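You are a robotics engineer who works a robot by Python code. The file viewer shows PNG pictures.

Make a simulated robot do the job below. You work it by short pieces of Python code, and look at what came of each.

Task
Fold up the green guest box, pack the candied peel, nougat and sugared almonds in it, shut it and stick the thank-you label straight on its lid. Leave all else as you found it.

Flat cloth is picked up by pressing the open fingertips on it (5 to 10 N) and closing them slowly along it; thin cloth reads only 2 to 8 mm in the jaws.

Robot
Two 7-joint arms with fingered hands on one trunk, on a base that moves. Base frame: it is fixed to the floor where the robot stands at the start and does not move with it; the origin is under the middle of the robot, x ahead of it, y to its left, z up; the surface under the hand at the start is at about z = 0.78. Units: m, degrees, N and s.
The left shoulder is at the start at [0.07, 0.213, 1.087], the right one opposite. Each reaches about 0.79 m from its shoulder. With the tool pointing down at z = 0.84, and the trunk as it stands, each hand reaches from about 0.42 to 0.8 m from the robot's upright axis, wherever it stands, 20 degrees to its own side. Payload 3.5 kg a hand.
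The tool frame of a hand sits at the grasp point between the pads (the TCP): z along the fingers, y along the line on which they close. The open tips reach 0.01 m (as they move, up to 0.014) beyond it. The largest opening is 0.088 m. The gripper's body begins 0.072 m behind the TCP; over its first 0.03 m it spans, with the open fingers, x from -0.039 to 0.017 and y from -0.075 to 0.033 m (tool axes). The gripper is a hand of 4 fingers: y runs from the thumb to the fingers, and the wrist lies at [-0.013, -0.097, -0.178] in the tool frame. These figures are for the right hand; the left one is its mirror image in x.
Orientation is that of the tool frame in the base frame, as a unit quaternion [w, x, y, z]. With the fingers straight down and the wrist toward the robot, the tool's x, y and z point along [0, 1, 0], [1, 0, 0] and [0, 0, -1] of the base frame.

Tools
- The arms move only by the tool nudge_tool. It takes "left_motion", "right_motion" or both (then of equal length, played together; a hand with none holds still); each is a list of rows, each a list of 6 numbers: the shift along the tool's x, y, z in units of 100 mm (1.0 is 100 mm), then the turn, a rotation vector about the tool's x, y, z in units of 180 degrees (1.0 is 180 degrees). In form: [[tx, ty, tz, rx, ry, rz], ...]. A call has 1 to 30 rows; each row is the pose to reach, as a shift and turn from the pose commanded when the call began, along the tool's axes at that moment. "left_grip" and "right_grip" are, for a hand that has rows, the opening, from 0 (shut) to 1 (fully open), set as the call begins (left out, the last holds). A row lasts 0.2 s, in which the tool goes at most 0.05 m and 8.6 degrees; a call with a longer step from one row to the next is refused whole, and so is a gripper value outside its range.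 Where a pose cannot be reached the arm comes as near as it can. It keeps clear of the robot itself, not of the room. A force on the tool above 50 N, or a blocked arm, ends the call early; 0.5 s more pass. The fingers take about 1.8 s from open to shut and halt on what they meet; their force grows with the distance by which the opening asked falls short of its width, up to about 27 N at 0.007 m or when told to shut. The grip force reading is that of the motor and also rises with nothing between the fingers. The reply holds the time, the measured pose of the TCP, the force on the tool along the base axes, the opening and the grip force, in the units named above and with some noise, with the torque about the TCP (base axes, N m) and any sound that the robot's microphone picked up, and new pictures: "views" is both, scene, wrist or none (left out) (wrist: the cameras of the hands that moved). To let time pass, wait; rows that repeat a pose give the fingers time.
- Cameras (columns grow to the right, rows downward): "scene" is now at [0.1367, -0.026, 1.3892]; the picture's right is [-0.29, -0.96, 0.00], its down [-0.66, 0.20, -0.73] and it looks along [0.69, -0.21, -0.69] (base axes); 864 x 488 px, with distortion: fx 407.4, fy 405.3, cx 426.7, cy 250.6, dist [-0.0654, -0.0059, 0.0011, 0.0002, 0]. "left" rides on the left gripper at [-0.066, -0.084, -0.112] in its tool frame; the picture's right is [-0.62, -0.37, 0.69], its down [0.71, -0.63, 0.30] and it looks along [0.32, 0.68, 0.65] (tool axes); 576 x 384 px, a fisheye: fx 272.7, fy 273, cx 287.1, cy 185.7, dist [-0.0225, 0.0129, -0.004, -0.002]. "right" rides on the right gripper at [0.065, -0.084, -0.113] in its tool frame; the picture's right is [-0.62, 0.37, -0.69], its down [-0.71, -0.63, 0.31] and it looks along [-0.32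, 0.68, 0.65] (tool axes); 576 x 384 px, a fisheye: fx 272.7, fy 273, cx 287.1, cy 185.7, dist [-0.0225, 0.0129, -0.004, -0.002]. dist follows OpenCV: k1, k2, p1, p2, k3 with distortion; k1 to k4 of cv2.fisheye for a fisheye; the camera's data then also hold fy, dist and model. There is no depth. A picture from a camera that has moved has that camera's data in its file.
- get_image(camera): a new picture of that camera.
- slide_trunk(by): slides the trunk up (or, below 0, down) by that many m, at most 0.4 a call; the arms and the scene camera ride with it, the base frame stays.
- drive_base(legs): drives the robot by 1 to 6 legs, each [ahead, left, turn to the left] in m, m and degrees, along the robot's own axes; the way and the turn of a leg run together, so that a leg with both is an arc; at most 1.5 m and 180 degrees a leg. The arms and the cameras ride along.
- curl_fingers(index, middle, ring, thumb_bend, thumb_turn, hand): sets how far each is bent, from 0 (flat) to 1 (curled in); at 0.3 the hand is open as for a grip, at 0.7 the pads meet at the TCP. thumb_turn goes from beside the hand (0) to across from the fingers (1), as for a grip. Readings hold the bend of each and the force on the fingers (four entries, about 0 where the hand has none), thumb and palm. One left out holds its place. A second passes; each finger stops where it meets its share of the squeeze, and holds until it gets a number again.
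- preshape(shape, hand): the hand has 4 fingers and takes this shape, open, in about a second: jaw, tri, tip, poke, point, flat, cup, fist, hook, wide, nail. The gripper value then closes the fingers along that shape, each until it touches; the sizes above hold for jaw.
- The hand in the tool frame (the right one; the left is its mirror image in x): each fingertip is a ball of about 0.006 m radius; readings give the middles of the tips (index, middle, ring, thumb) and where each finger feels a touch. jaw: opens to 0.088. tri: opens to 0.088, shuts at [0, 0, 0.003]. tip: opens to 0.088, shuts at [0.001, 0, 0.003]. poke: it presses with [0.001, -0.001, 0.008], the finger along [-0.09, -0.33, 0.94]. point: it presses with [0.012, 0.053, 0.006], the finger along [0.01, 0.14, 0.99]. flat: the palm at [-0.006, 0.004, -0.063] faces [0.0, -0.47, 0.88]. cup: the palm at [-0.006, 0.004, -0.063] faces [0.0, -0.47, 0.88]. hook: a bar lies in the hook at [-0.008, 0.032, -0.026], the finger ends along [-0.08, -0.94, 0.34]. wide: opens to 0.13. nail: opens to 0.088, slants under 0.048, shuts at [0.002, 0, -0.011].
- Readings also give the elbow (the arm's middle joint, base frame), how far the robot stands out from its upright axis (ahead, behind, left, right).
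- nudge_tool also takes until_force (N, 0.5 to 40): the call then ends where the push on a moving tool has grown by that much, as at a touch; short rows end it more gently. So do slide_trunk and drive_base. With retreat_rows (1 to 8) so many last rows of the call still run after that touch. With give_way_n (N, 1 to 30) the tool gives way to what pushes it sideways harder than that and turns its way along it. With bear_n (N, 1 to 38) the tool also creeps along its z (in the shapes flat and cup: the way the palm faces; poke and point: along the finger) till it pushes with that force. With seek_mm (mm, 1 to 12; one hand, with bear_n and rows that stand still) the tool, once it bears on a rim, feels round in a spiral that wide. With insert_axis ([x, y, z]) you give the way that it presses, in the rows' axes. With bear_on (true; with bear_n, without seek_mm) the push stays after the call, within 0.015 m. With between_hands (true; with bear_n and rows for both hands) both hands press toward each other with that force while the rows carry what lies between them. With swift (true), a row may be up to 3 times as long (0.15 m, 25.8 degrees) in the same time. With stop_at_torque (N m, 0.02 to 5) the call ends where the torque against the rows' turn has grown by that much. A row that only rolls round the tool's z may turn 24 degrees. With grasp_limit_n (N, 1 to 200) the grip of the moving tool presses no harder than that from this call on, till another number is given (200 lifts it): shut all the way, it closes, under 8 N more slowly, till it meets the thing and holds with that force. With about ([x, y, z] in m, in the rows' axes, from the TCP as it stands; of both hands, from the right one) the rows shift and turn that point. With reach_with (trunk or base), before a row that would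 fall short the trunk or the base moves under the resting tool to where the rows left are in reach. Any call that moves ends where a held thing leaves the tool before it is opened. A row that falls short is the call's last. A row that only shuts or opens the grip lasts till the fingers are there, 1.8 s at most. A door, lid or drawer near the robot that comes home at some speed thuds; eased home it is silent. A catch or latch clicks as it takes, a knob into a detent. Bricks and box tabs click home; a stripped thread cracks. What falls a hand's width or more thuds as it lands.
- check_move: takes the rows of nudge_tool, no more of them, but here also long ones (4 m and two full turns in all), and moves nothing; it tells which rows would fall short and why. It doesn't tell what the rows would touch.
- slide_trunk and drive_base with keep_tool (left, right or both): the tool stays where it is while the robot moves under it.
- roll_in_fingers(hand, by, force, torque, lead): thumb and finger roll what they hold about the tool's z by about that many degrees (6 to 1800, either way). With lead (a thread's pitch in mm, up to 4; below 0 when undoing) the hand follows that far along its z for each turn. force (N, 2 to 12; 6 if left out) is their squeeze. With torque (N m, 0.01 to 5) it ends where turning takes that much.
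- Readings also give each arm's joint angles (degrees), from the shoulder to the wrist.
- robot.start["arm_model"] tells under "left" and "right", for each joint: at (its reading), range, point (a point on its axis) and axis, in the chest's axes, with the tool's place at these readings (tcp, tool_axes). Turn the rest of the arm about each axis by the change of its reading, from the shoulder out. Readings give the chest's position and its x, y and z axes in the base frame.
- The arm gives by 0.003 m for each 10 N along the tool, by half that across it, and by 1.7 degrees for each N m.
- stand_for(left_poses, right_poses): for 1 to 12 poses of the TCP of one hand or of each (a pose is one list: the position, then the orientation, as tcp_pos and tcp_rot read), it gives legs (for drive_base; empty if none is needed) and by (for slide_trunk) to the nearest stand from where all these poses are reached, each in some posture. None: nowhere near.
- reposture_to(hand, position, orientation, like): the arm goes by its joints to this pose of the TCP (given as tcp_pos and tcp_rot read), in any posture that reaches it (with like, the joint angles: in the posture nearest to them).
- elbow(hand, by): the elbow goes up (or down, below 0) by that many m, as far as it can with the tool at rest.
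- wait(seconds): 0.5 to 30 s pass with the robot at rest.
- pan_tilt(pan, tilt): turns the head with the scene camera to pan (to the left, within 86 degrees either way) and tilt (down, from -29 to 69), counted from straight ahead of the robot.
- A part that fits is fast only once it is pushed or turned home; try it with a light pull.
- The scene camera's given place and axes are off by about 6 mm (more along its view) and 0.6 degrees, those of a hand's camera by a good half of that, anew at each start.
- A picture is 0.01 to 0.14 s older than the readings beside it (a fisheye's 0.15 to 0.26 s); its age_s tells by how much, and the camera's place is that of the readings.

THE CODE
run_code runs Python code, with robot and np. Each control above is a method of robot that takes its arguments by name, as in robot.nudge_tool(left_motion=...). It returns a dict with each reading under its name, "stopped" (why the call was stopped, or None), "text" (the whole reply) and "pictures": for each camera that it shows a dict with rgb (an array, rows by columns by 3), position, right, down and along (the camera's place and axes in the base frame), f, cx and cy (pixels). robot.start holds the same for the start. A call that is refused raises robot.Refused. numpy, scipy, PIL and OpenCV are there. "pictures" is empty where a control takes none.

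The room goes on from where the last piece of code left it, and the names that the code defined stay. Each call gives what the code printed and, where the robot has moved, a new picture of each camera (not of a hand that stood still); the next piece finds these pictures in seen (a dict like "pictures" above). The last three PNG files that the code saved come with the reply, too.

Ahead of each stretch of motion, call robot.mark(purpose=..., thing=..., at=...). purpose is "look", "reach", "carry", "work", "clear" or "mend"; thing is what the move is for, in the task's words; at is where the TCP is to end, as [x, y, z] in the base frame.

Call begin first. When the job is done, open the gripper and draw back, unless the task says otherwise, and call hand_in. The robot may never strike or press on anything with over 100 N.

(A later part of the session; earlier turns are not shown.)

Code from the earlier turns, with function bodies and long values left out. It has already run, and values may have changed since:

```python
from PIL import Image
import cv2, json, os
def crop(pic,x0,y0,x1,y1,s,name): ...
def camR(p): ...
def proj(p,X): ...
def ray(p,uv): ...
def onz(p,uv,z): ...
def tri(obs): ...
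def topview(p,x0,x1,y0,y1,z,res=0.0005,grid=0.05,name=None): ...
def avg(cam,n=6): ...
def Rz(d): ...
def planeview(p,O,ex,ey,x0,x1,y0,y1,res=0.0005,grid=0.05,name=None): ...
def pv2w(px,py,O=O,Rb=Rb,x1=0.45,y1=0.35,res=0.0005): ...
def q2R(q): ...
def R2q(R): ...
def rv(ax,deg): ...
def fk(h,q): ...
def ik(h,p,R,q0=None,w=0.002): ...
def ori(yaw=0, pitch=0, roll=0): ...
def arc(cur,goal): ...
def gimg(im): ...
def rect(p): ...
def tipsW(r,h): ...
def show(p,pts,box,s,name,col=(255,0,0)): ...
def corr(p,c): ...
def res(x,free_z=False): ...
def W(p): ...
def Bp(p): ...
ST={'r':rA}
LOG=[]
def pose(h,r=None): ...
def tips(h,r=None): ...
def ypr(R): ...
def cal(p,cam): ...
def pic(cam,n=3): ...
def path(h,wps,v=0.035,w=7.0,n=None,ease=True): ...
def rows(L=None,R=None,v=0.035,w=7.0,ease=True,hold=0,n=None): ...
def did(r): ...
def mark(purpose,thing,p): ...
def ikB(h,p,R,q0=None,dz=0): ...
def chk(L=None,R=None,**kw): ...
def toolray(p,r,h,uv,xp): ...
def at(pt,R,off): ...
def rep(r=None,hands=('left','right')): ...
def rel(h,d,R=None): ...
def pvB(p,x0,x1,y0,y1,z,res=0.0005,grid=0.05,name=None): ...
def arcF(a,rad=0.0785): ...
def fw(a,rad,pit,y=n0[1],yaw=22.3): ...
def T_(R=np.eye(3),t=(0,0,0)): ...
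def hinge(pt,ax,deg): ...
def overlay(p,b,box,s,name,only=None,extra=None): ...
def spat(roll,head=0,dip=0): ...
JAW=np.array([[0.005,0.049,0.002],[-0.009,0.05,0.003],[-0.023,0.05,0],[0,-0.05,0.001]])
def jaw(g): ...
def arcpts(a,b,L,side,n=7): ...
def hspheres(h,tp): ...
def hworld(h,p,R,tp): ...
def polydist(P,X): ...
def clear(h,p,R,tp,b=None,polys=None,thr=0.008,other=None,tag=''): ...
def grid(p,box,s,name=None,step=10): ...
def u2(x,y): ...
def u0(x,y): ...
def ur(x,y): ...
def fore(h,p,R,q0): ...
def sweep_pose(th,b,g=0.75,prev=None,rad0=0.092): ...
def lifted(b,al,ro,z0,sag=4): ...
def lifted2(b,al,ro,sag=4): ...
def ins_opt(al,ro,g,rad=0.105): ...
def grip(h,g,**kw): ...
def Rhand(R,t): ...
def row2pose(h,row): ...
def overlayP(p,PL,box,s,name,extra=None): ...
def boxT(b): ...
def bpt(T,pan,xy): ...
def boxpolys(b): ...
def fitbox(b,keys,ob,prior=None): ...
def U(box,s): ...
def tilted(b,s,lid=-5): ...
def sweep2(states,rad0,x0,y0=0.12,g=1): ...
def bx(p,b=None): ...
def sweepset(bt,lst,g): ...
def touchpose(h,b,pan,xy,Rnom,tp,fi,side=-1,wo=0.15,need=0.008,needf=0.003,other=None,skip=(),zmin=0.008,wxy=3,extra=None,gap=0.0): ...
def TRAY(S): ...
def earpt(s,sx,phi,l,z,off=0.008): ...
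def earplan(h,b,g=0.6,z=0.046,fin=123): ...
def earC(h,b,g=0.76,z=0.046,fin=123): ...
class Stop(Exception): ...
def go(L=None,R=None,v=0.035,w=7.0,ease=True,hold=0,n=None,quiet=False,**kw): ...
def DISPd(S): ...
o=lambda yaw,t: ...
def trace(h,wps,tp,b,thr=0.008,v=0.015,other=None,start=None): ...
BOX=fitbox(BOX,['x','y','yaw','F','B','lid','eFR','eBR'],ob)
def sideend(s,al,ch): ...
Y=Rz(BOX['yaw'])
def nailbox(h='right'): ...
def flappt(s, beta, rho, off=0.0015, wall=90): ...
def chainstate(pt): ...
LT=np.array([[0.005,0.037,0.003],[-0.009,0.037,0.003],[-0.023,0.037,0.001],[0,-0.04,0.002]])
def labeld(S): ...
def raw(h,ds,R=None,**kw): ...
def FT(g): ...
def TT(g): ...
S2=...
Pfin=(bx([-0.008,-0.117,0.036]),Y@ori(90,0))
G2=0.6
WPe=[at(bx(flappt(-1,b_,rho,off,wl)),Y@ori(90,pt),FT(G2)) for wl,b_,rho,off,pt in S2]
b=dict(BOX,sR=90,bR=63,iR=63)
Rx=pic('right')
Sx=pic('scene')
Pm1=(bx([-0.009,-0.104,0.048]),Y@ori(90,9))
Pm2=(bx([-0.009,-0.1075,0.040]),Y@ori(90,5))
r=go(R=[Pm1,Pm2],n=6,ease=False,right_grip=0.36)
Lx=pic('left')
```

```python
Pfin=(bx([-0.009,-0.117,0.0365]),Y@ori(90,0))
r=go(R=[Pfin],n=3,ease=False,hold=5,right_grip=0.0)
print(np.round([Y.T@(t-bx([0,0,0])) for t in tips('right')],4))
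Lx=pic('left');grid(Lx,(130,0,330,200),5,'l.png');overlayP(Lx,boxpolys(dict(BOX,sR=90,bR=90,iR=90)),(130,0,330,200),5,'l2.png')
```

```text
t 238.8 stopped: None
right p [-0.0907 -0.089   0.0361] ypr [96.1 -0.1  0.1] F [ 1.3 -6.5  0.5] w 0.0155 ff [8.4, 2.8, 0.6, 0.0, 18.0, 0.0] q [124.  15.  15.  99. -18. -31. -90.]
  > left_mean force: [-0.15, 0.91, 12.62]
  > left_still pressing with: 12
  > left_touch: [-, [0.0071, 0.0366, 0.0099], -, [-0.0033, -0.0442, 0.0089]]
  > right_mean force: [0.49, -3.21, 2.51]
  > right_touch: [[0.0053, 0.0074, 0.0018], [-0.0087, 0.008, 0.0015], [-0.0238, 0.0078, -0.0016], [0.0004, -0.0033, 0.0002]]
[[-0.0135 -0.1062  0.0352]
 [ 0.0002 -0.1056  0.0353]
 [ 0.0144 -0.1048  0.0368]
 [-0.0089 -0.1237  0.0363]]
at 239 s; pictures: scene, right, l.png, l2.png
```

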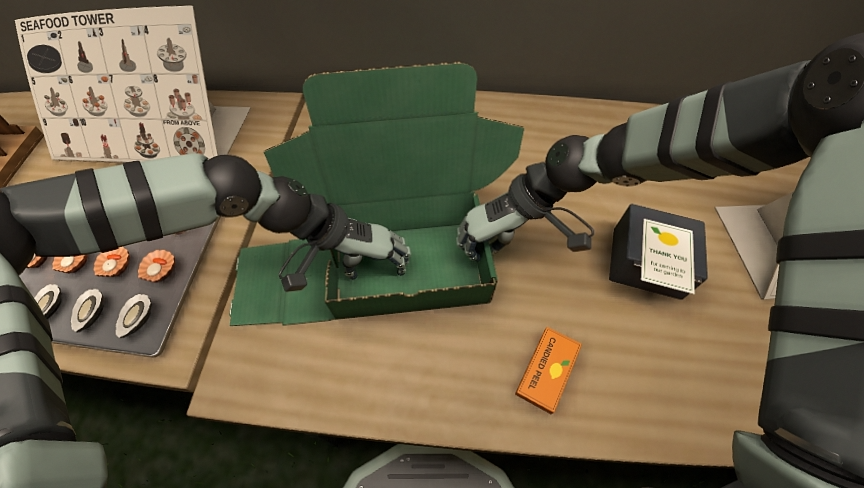

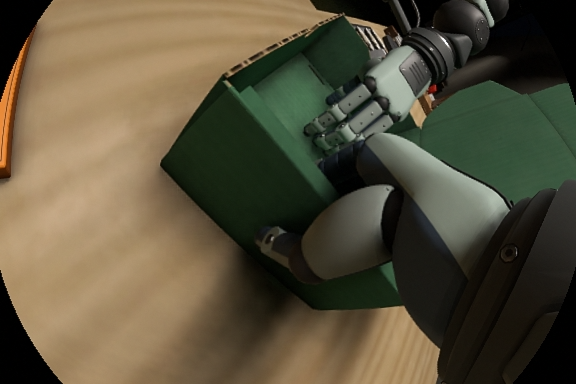

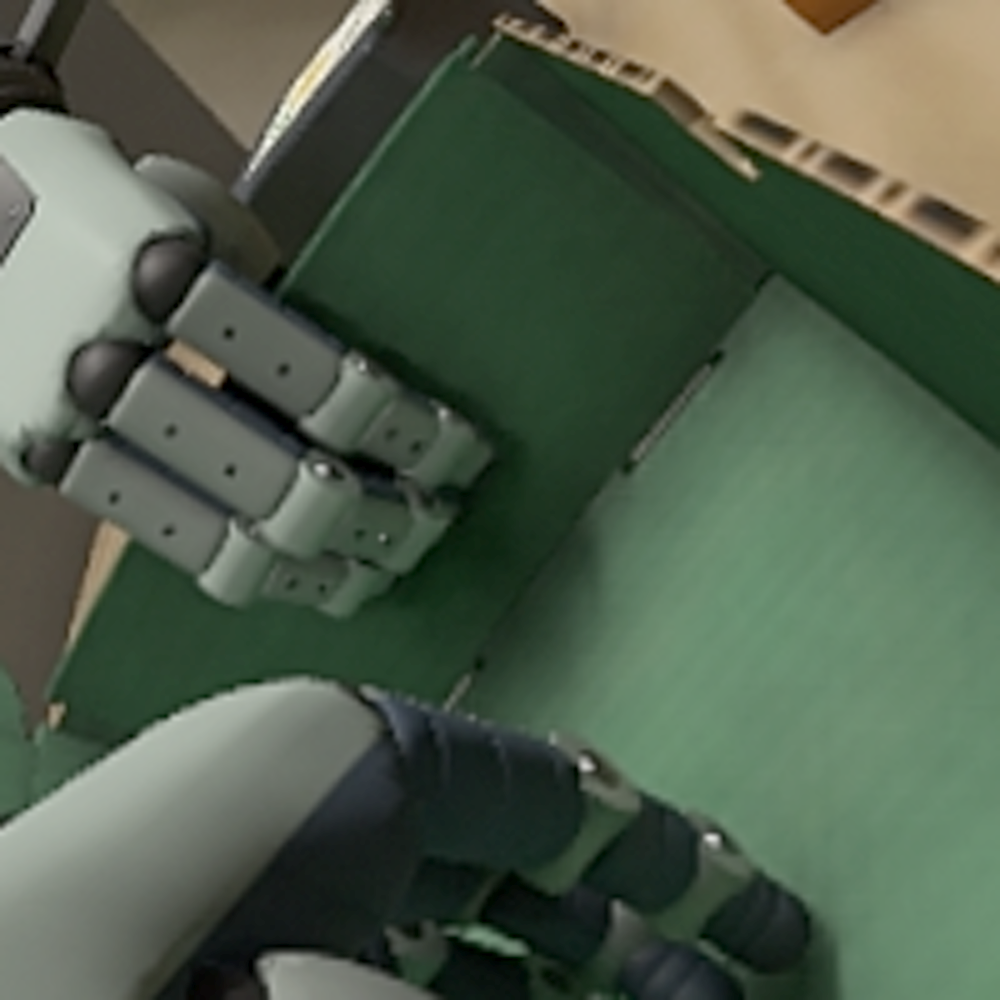

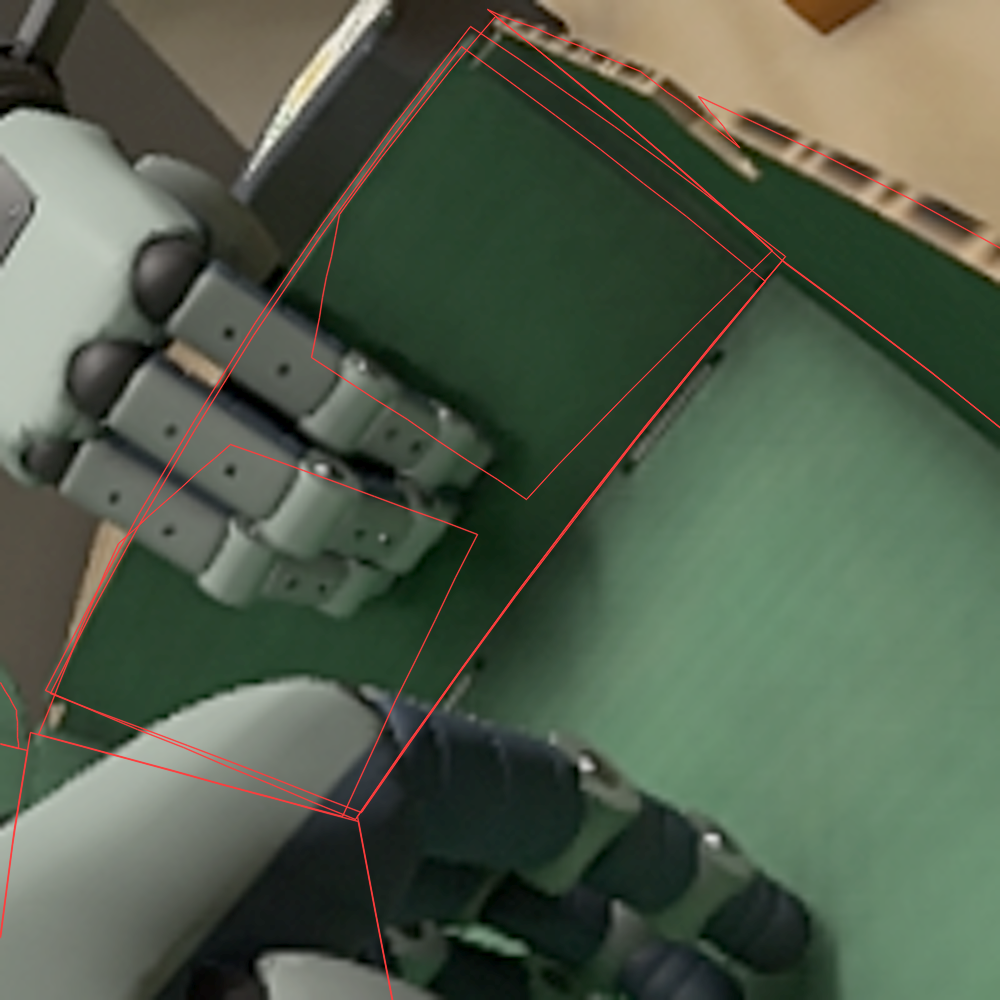

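```python
print(ST['r']['text'])
print(list(robot.start.keys()))
for l in LOG:
    for ln in l['text'].split('\n'):
        if any(w in ln.lower() for w in ('sound','click','thud','heard','microph')): print(l['time_s'],ln)
```

```text
time_s: 238.8
left_tcp_pos: [0.8156, 0.1425, 0.792]
left_tcp_rot: [0.006, 0.997, -0.074, 0.002]
left_ft_force: [-0.7, 1.8, 12.3]
left_mean force: [-0.15, 0.91, 12.62]
left_still pressing with: 12
left_ft_torque: [0.3, -0.05, 0.0]
left_grip_width: 0.0642
left_gripper_force: 0.1
left_shape: jaw
left_bend: [0.42, 0.42, 0.41, 0.4, 0.99]
left_finger forces: [0.0, 3.6, 0.0, 0.0, 9.4, 0.0]
left_fingertips: [[-0.0046, 0.0367, 0.0022], [0.0087, 0.0373, 0.0033], [0.0231, 0.0383, -0.0001], [-0.0002, -0.0391, 0.0036]]
left_touch: [-, [0.0071, 0.0366, 0.0099], -, [-0.0033, -0.0442, 0.0089]]
left_joint angles: [97.3, 42.0, 65.9, 106.9, 33.8, -10.5, -105.0]
left_elbow: [0.7698, 0.4794, 1.1055]
right_tcp_pos: [0.7838, -0.0239, 0.8166]
right_tcp_rot: [-0.001, 0.093, 0.996, -0.001]
right_ft_force: [-0.6, -6.6, 0.5]
right_mean force: [0.49, -3.21, 2.51]
right_ft_torque: [0.04, -0.01, 0.01]
right_grip_width: 0.0155
right_gripper_force: 26.6
right_shape: jaw
right_bend: [0.68, 0.66, 0.65, 0.66, 1.0]
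right_finger forces: [8.4, 2.8, 0.6, 0.0, 18.0, 0.0]
right_fingertips: [[0.0048, 0.0115, 0.0009], [-0.0089, 0.0122, 0.0008], [-0.0231, 0.0131, -0.0008], [0.0001, -0.006, -0.0002]]
right_touch: [[0.0053, 0.0074, 0.0018], [-0.0087, 0.008, 0.0015], [-0.0238, 0.0078, -0.0016], [0.0004, -0.0033, 0.0002]]
right_joint angles: [123.6, 14.9, 14.6, 98.9, -18.5, -30.6, -90.1]
right_elbow: [0.5955, -0.1661, 1.2229]
right joints allow a turn about the tool's z of: [190.0, -110.0]
trunk travel left (down, up): [-0.649, 0.191]
robot x, y, heading: [0.368, 0.1952, -16.7]
stands out: [0.528, 0.265, 0.463, 0.346]
chest position: [0.3667, 0.1936, 1.0858]
chest axes: [[0.9584, -0.2854, -0.0022], [0.2854, 0.9584, 0.0008], [0.0019, -0.0014, 1.0]]
head pan, tilt: [0.1, 58.1]
['stopped', 'text', 'time_s', 'left_tcp_pos', 'left_tcp_rot', 'left_ft_force', 'left_ft_torque', 'left_grip_width', 'left_gripper_force', 'left_shape', 'left_bend', 'left_finger forces', 'left_fingertips', 'left_joint angles', 'left_elbow', 'right_tcp_pos', 'right_tcp_rot', 'right_ft_force', 'right_ft_torque', 'right_grip_width', 'right_gripper_force', 'right_shape', 'right_bend', 'right_finger forces', 'right_fingertips', 'right_joint angles', 'right_elbow', 'trunk travel left (down, up)', 'robot x, y, heading', 'stands out', 'chest position', 'chest axes', 'head pan, tilt', 'pictures', 'arm_model']
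at 239 s; pictures: none, as the robot has not moved
```

```python
r=raw('right',[Y@[0,-0.0012,-0.0005],Y@[0,-0.002,-0.0012]]+[Y@[0,-0.002,-0.0012]]*3)
print(np.round([Y.T@(t-bx([0,0,0])) for t in tips('right')],4))
Lx=pic('left',8);c=Lx['rgb'][40:160,200:320];c=cv2.resize(c,None,fx=8,fy=8,interpolation=cv2.INTER_CUBIC);Image.fromarray(np.clip((c/255.)**0.55*300,0,255).astype(np.uint8)).save('l.png')
Sx=pic('scene',6);grid(Sx,(430,180,530,320),7,'s.png')
```

```text
t 240.7 stopped: None
right p [-0.0903 -0.0886  0.0359] ypr [96.1 -0.1 -0. ] F [ 0.9 -3.8  4.9] w 0.0117 ff [11.4, 4.9, 1.6, 0.0, 22.1, 0.1] q [123.  15.  15.  99. -19. -31. -90.]
  > left_mean force: [0.98, 1.77, 12.19]
  > left_still pressing with: 12
  > left_touch: [-, [0.0057, 0.038, 0.0107], -, [-0.0036, -0.0432, 0.009]]
  > right_mean force: [-0.33, -4.49, 4.46]
  > right_touch: [[0.0058, 0.0064, 0.0021], [-0.0086, 0.0072, 0.0012], [-0.0219, 0.0073, -0.0016], [0.0001, -0.0016, -0.0004]]
[[-0.0138 -0.1072  0.0334]
 [ 0.001  -0.1061  0.0335]
 [ 0.0146 -0.1055  0.0362]
 [-0.0085 -0.1233  0.0361]]
at 241 s; pictures: scene, l.png, s.png
```

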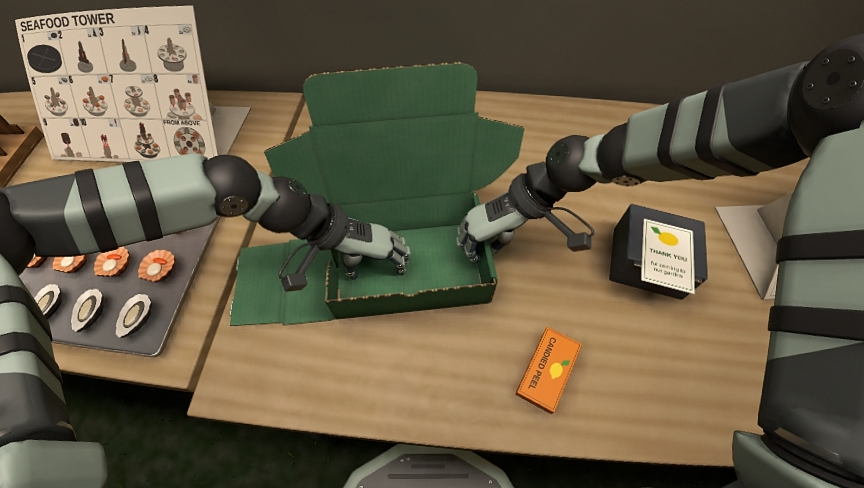

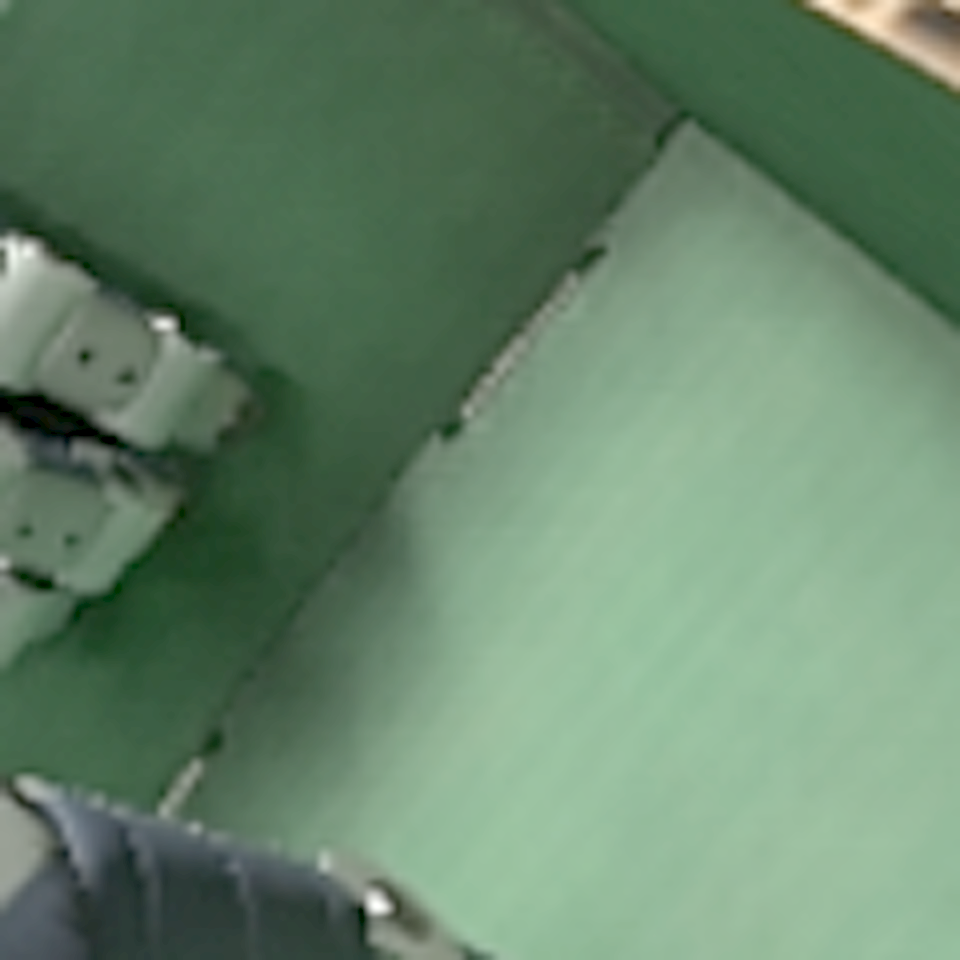

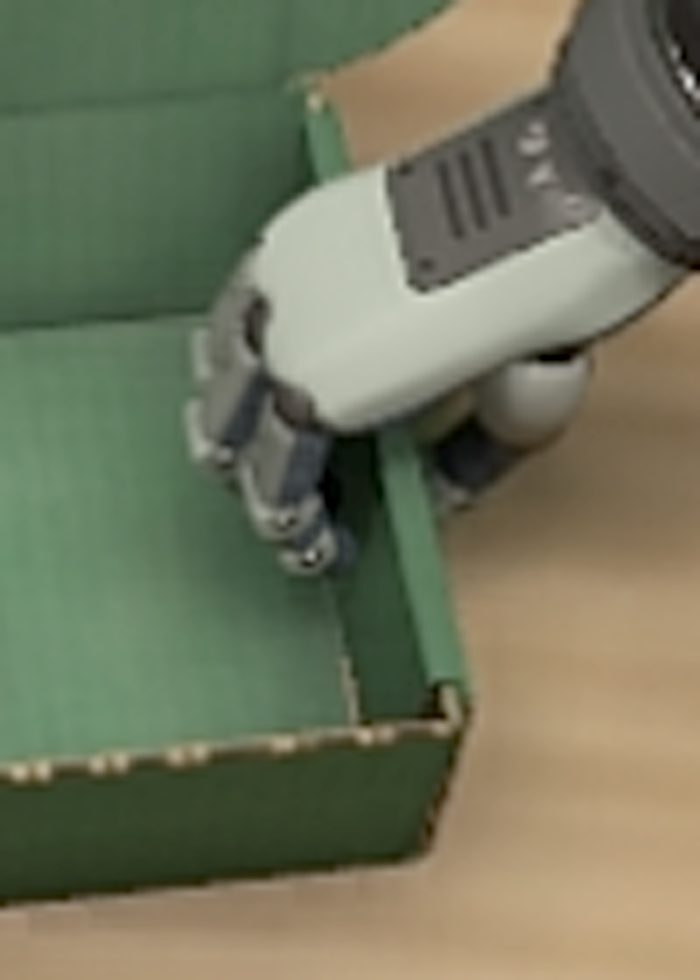

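```python
mark('clear','green guest box right side wall',pose('right')[0])
r=grip('right',0.3)
Lx=pic('left',8);c=Lx['rgb'][40:160,200:320];c=cv2.resize(c,None,fx=8,fy=8,interpolation=cv2.INTER_CUBIC);Image.fromarray(np.clip((c/255.)**0.55*300,0,255).astype(np.uint8)).save('l.png')
Sx=pic('scene',6);grid(Sx,(430,180,530,320),7,'s.png')
```

```text
t 243.7 stopped: None
right p [-0.0913 -0.0907  0.0367] ypr [96.1 -0.1 -0. ] F [0.3 0.2 0.8] w 0.0267 ff [0.0, 0.0, 0.0, 0.1, 0.1, 0.1] q [124.  15.  14.  99. -19. -31. -90.]
  > left_mean force: [0.63, 0.83, 11.46]
  > left_still pressing with: 12
  > left_touch: [-, [0.0067, 0.0388, 0.0102], -, [-0.0032, -0.0436, 0.0097]]
  > right_mean force: [-0.25, -0.13, 0.56]
at 244 s; pictures: scene, right, l.png, s.png
```

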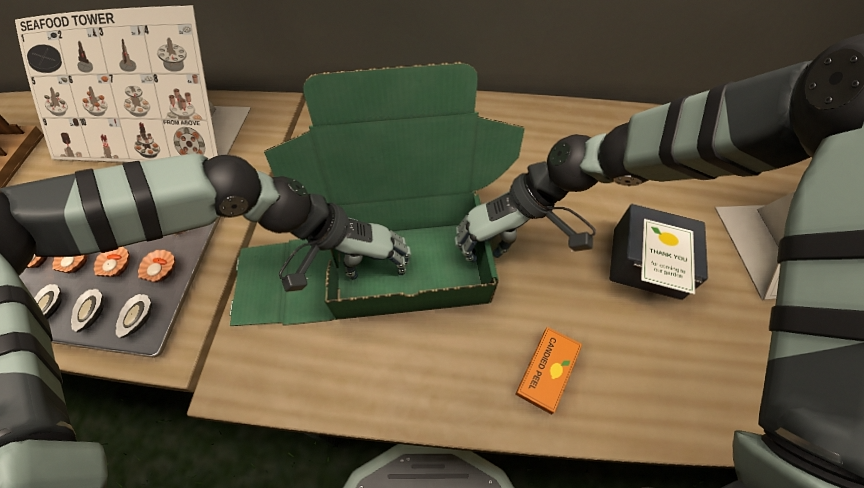

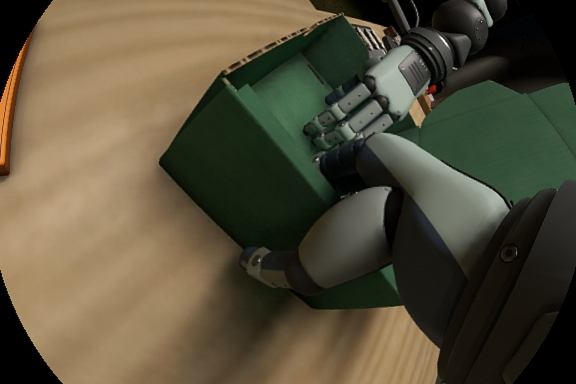

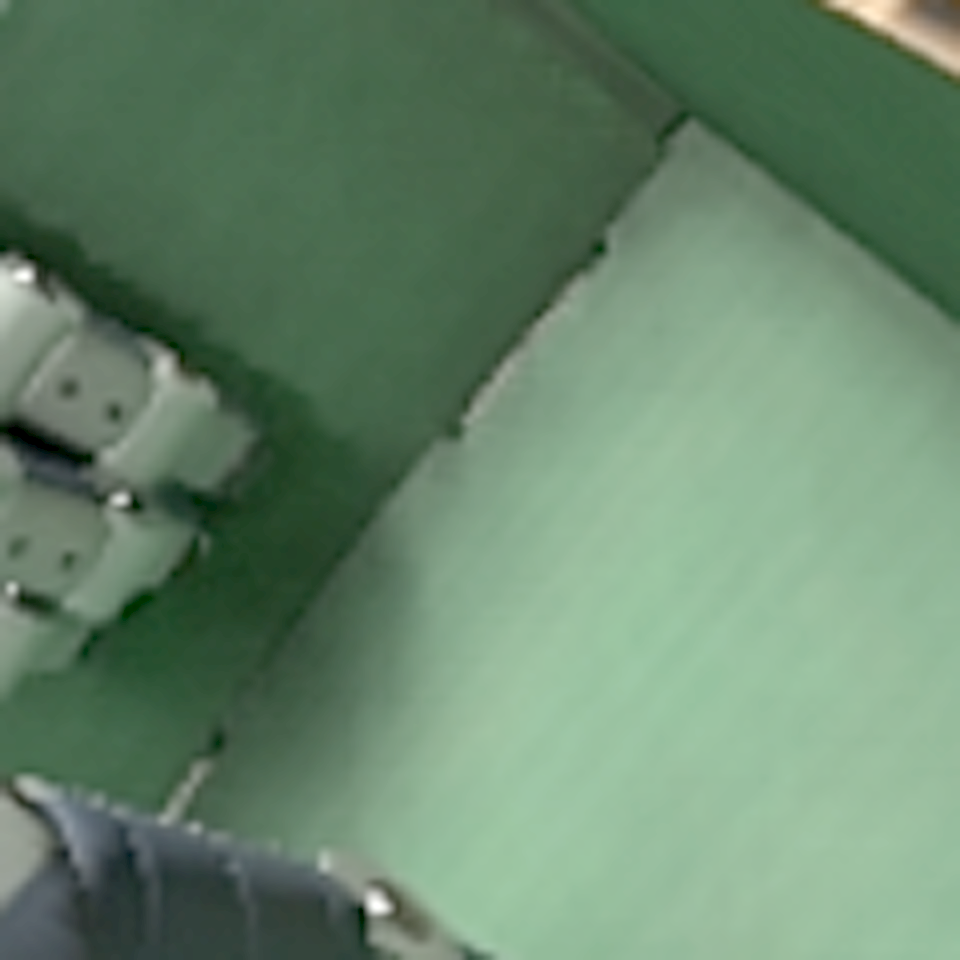

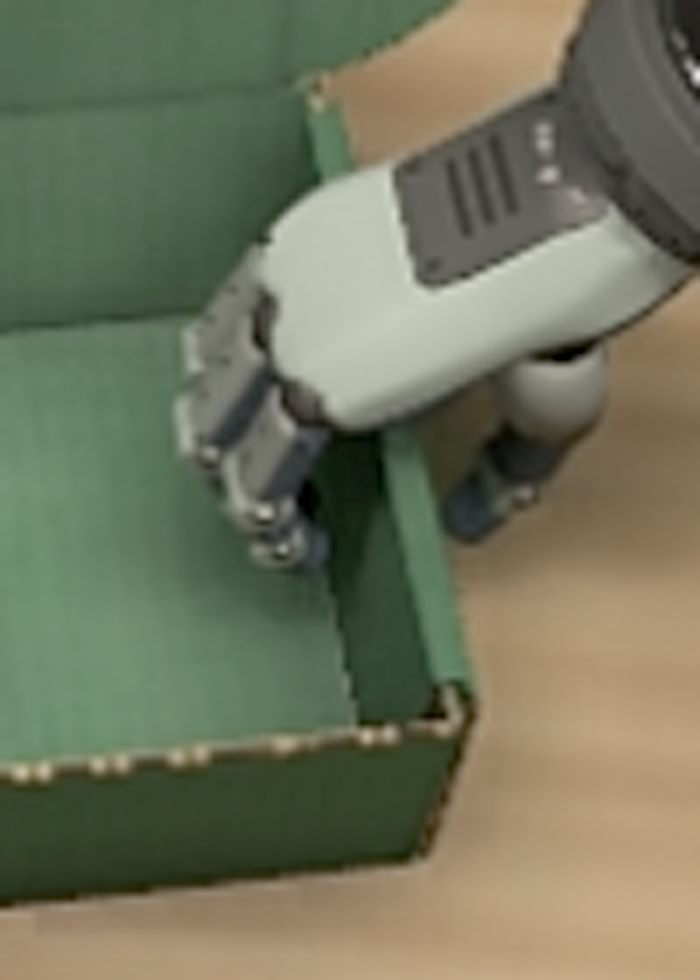

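```python
BOX.update(sR=90,bR=90,iR=90,eFR=90,eBR=90,F=87,B=85.5,lid=-1,y=BOX['y']+0.0025)
Sx=pic('scene',6);Lx=pic('left',4);Rx=pic('right',4)
pvB(Sx,-0.36,0.1,0.1,0.46,0.001,res=0.0005,grid=0.05,name='p.png')
overlayP(Sx,boxpolys(BOX),(215,45,545,345),3.6,'s.png')
overlayP(Lx,boxpolys(BOX),(0,0,576,384),2,'l.png')
```

```text
at 244 s; pictures: p.png, s.png, l.png
```

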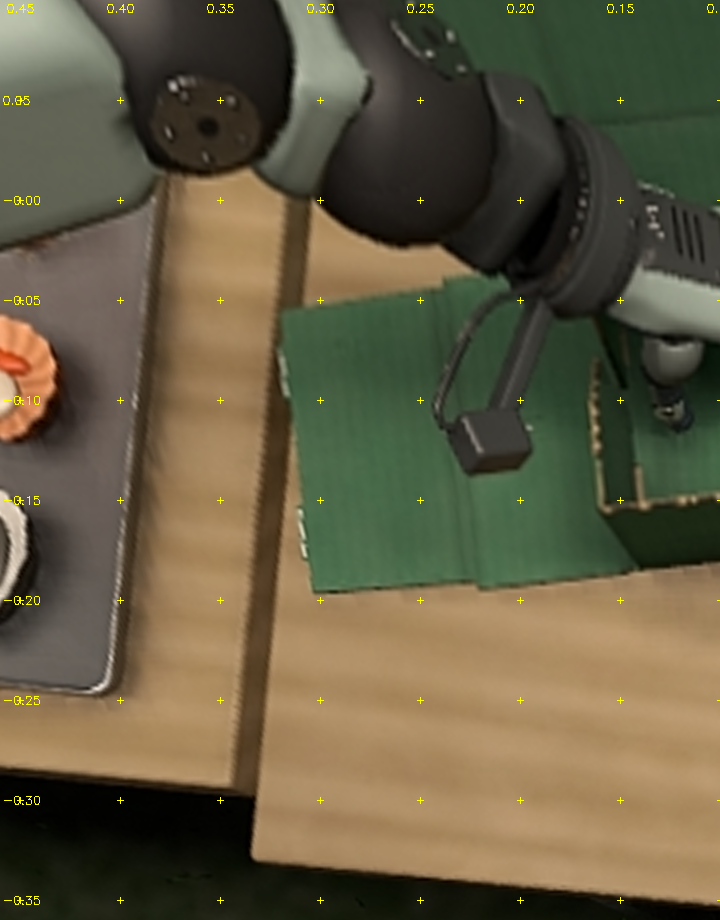

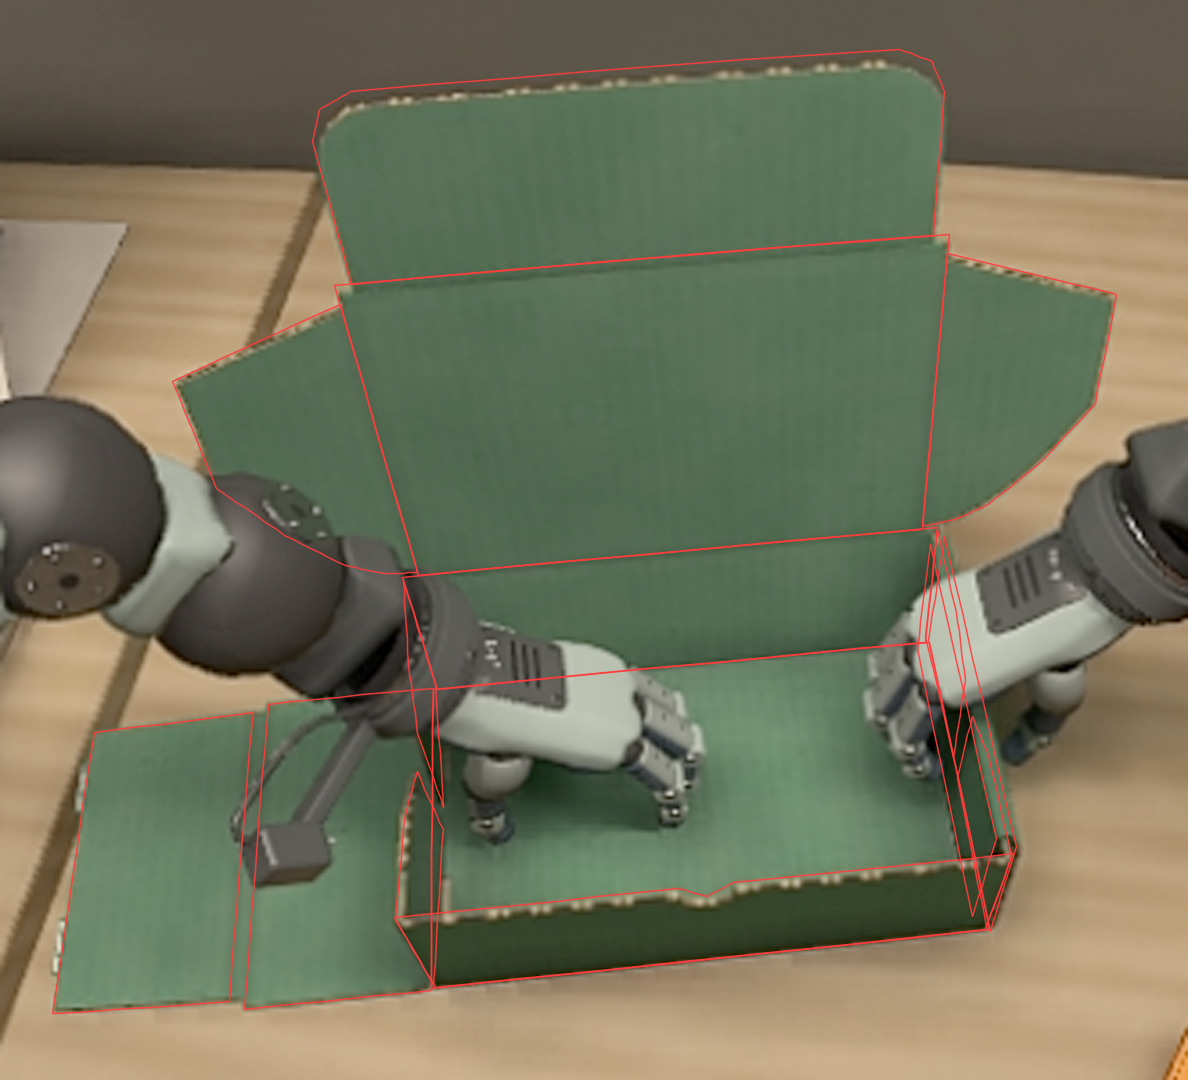

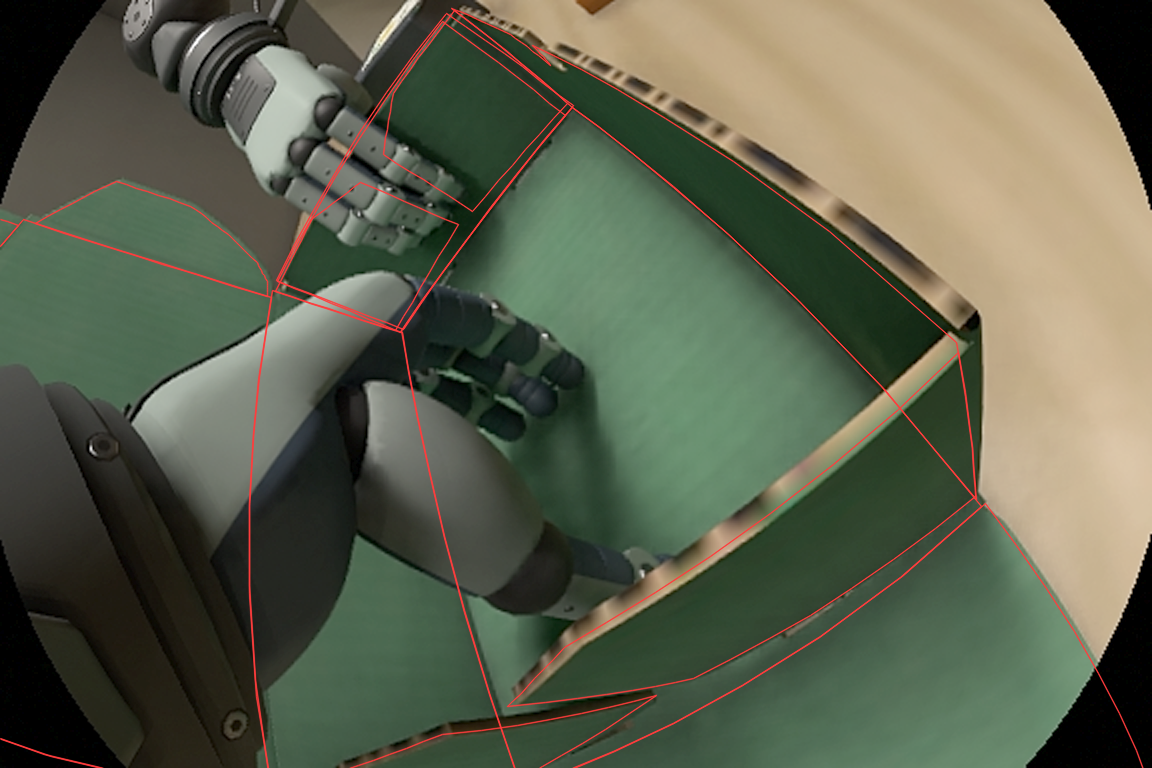

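```python
MX=np.array([-1,1,1])
def tilted(tau,b=None):
    b=dict(b or BOX);t=np.radians(tau);d=Y@np.array([0,-0.121+0.121*np.cos(t),0.121*np.sin(t)])
    b.update(ro=tau,x=b['x']+d[0],y=b['y']+d[1],z=d[2]);return b
TAU=6
BT=tilted(TAU);E0=Y.T@(bpt(boxT(BT),'iL',(0,0.282))[0] if np.ndim(bpt(boxT(BT),'iL',(0,0.282)))>1 else bpt(boxT(BT),'iL',(0,0.282)));E0=E0-Y.T@bx([0,0,0]);print('end',E0)
GL=0.72
def Lth(q,pt,yw=-90,g=GL): return at(bx(q),Y@ori(yw,pt),TT(g))
LA=[rel('left',[0,0,0.05]),(bx([-0.005,0.07,0.125]),Y@ori(-90,8)),(bx([-0.005,0.19,0.125]),Y@ori(-90,18)),Lth([-0.005,0.305,0.06],22),Lth([-0.005,0.298,0.032],22)]
trace('left',LA,jaw(GL),BT,thr=0.012)
chk(L=LA)
S1L=[(sideend(1,a,c)+[-0.005,dy,dz],pt) for a,c,dy,dz,pt in [(16,0.1585,0.001,-0.011,22),(25,0.156,0.001,-0.011,22),(35,0.1535,0.001,-0.012,22),(45,0.151,0.0015,-0.014,22),(60,0.150,0.005,-0.0145,20),(75,0.150,0.0085,-0.0135,18),(90,0.150,0.011,-0.011,16),(102,0.151,0.0135,-0.008,14)]]
S1L+=[(flappt(1,b_,rho,0.007)+[-0.005,0,0],pt) for b_,rho,pt in [(50,0.06,12),(70,0.059,10),(90,0.058,8),(105,0.057,6),(118,0.056,4)]]
LB=[Lth(q,pt) for q,pt in S1L]
chk(L=LA+LB,v=0.05,w=8)
for (q,pt),(p,R) in zip(S1L,LB):
    w,k=chainstate(q+[0,-0.002,0.01] if q[1]>0.1 else q-[0,0,0.006]);b=dict(BOX,sL=w,bL=k/2,iL=k/2)
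    S_=hworld('left',p,R,jaw(GL))[0]
    clear('left',p,R,jaw(GL),b,thr=0.012,other=('right',*pose('right'),jaw(0.1)),tag='%s w%.0f k%.0f tray %.3f'%(q.round(3),w,k,TRAY(S_).min()))
```

```text
end [0.     0.2798 0.0441]
0.25 left thbT-base -6, midT-base -2, idxT-base -2, rngT-base 1, thb-eFL 6, thbT-eFL 12
0.50 left thbT-base 3, thb-eFL 5, midT-base 10, thbT-eFL 11, idxT-base 11
0.75 left thb-eFL 5, thbT-eFL 9
1.00 left thb-eFL 5, thbT-eFL 8
1.25 left thbT-eFL 1, thb-eFL 3, thbT-eBL 10, thb-eBL 12
1.50 left thbT-eFL 0, thbT-eBL 10
1.75 left thbT-eFL 6, thbT-eBL 12
2.00 left 
2.25 left 
2.50 left 
2.75 left 
3.00 left 
3.25 left 
3.50 left 
3.75 left 
4.00 left 
4.25 left 
4.50 left 
4.75 left 
5.00 left 
every row is in reach
every row is in reach
[-0.005  0.273  0.035] w2 k28 tray 0.056 left thbT-iL 1
[-0.005  0.262  0.057] w8 k35 tray 0.069 left thbT-iL -0, thb-iL 12
[-0.005  0.247  0.078] w14 k41 tray 0.087 left thbT-iL -2, thb-iL 12
[-0.005  0.228  0.095] w23 k42 tray 0.105 left thbT-iL -4, thb-iL 8
[-0.005  0.2    0.117] w37 k42 tray 0.130 left thbT-iL -6, thb-iL 7
[-0.005  0.167  0.133] w51 k42 tray 0.159 left thbT-iL -7, thb-iL 8
[-0.005  0.131  0.141] w66 k42 tray 0.196 left thbT-iL -5, thb-iL 8
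[-0.005  0.102  0.142] w77 k42 tray 0.209 left thbT-iL -4, thb-iL 10
[-0.005  0.076  0.131] w89 k42 tray 0.206 left thbT-iL -4, thb-iL 11
[-0.005  0.063  0.113] w90 k68 tray 0.208 left thbT-iL -2
[-0.005  0.057  0.093] w90 k88 tray 0.212 left thbT-iL -2
[-0.005  0.058  0.077] w90 k102 tray 0.199 left thbT-iL -3
[-0.005  0.061  0.064] w90 k114 tray 0.189 left thbT-iL -4
at 244 s; pictures: scene
```

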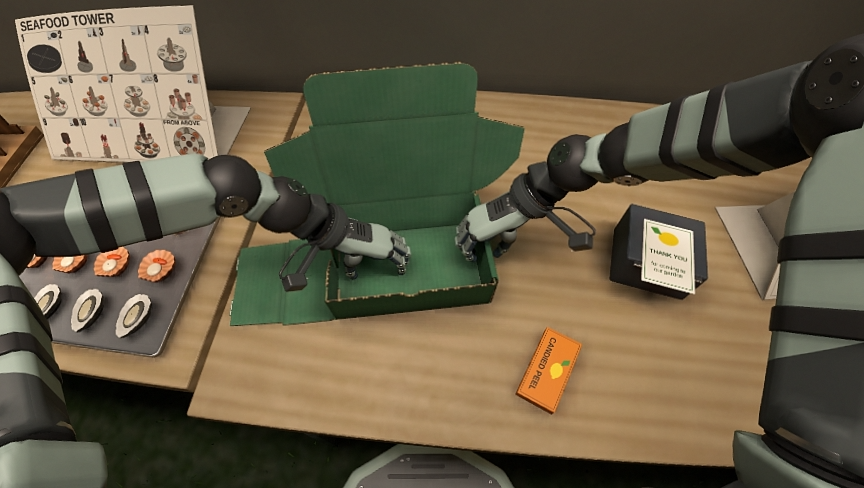

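```python
pR0,RR0=pose('right');pR0=pR0+Y@[0,0.001,0];RR0=Y@ori(90,0)
LA1=[rel('left',Y@[0,-0.002,0.06]),(bx([-0.005,0.055,0.115]),Y@ori(-90,5)),(bx([-0.005,0.10,0.14]),Y@ori(-90,12))]
mark('reach','green guest box left side flap',LA[-1][0])
r=go(L=LA1,R=[(pR0,RR0)],v=0.025,right_grip=0.0)
piv=bx([0,-0.121,0.001])
def Rtilt(tau,extra,dz=0):
    Rt=Y@rv([1,0,0],tau)@Y.T
    return (piv+Rt@(pR0-piv)+[0,0,dz],Y@ori(90,tau+extra))
LA2=[(bx([-0.005,0.2,0.135]),Y@ori(-90,19)),Lth([-0.005,0.307,0.065],22),Lth([-0.005,0.305,0.045],22)]
r=go(L=LA2,R=[Rtilt(0.5,0.5,-0.0015),Rtilt(6,6,-0.0015)],v=0.025)
Sx=pic('scene',4);Lx=pic('left',3)
overlayP(Sx,boxpolys(BT),(195,45,565,345),3.2,'s.png')
overlayP(Lx,boxpolys(BT),(0,0,576,384),2,'l.png')
```

```text
t 245.7 stopped: None
left p [-0.1115  0.1327  0.1332] ypr [-83.5  12.3  -0.5] F [-0.2  0.7  0.1] w 0.0617 ff [0.1, 0.1, 0.1, 0.0, 0.1, 0.0] q [ 109.   59.   71.  111.   37.  -30. -106.]
right p [-0.0904 -0.0862  0.0343] ypr [96.7 -0.1  0.1] F [-0.5  0.2  0.2] w 0.0042 ff [16.1, 6.0, 3.4, 0.0, 25.2, 0.1] q [123.  15.  15.  98. -19. -31. -90.]
  > right_touch: [[0.0042, 0.0057, 0.0034], [-0.0095, 0.0052, 0.0022], [-0.0229, 0.0046, -0.0002], [-0.0005, -0.0037, 0.0019]]
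t 248.7 stopped: None
left p [-0.1274  0.2991  0.0639] ypr [-83.5  21.7  -0.1] F [ 0.1 -0.3 -1. ] w 0.0617 ff [0.0, 0.0, 0.1, 0.0, 0.0, 0.1] q [ 100.   76.   64.   92.   40.  -53. -139.]
right p [-0.0903 -0.0948  0.0337] ypr [96.3 11.9  0. ] F [ 0.2  0.2 -0.5] w 0.004 ff [18.6, 6.4, 3.4, 0.0, 28.5, 0.0] q [116.  24.  15.  95. -27. -35. -94.]
  > right_touch: [[0.0048, 0.0071, 0.0036], [-0.0081, 0.005, 0.0021], [-0.0226, 0.0039, -0.001], [0.0006, -0.0031, 0.0022]]
at 249 s; pictures: scene, right, left, s.png, l.png
```

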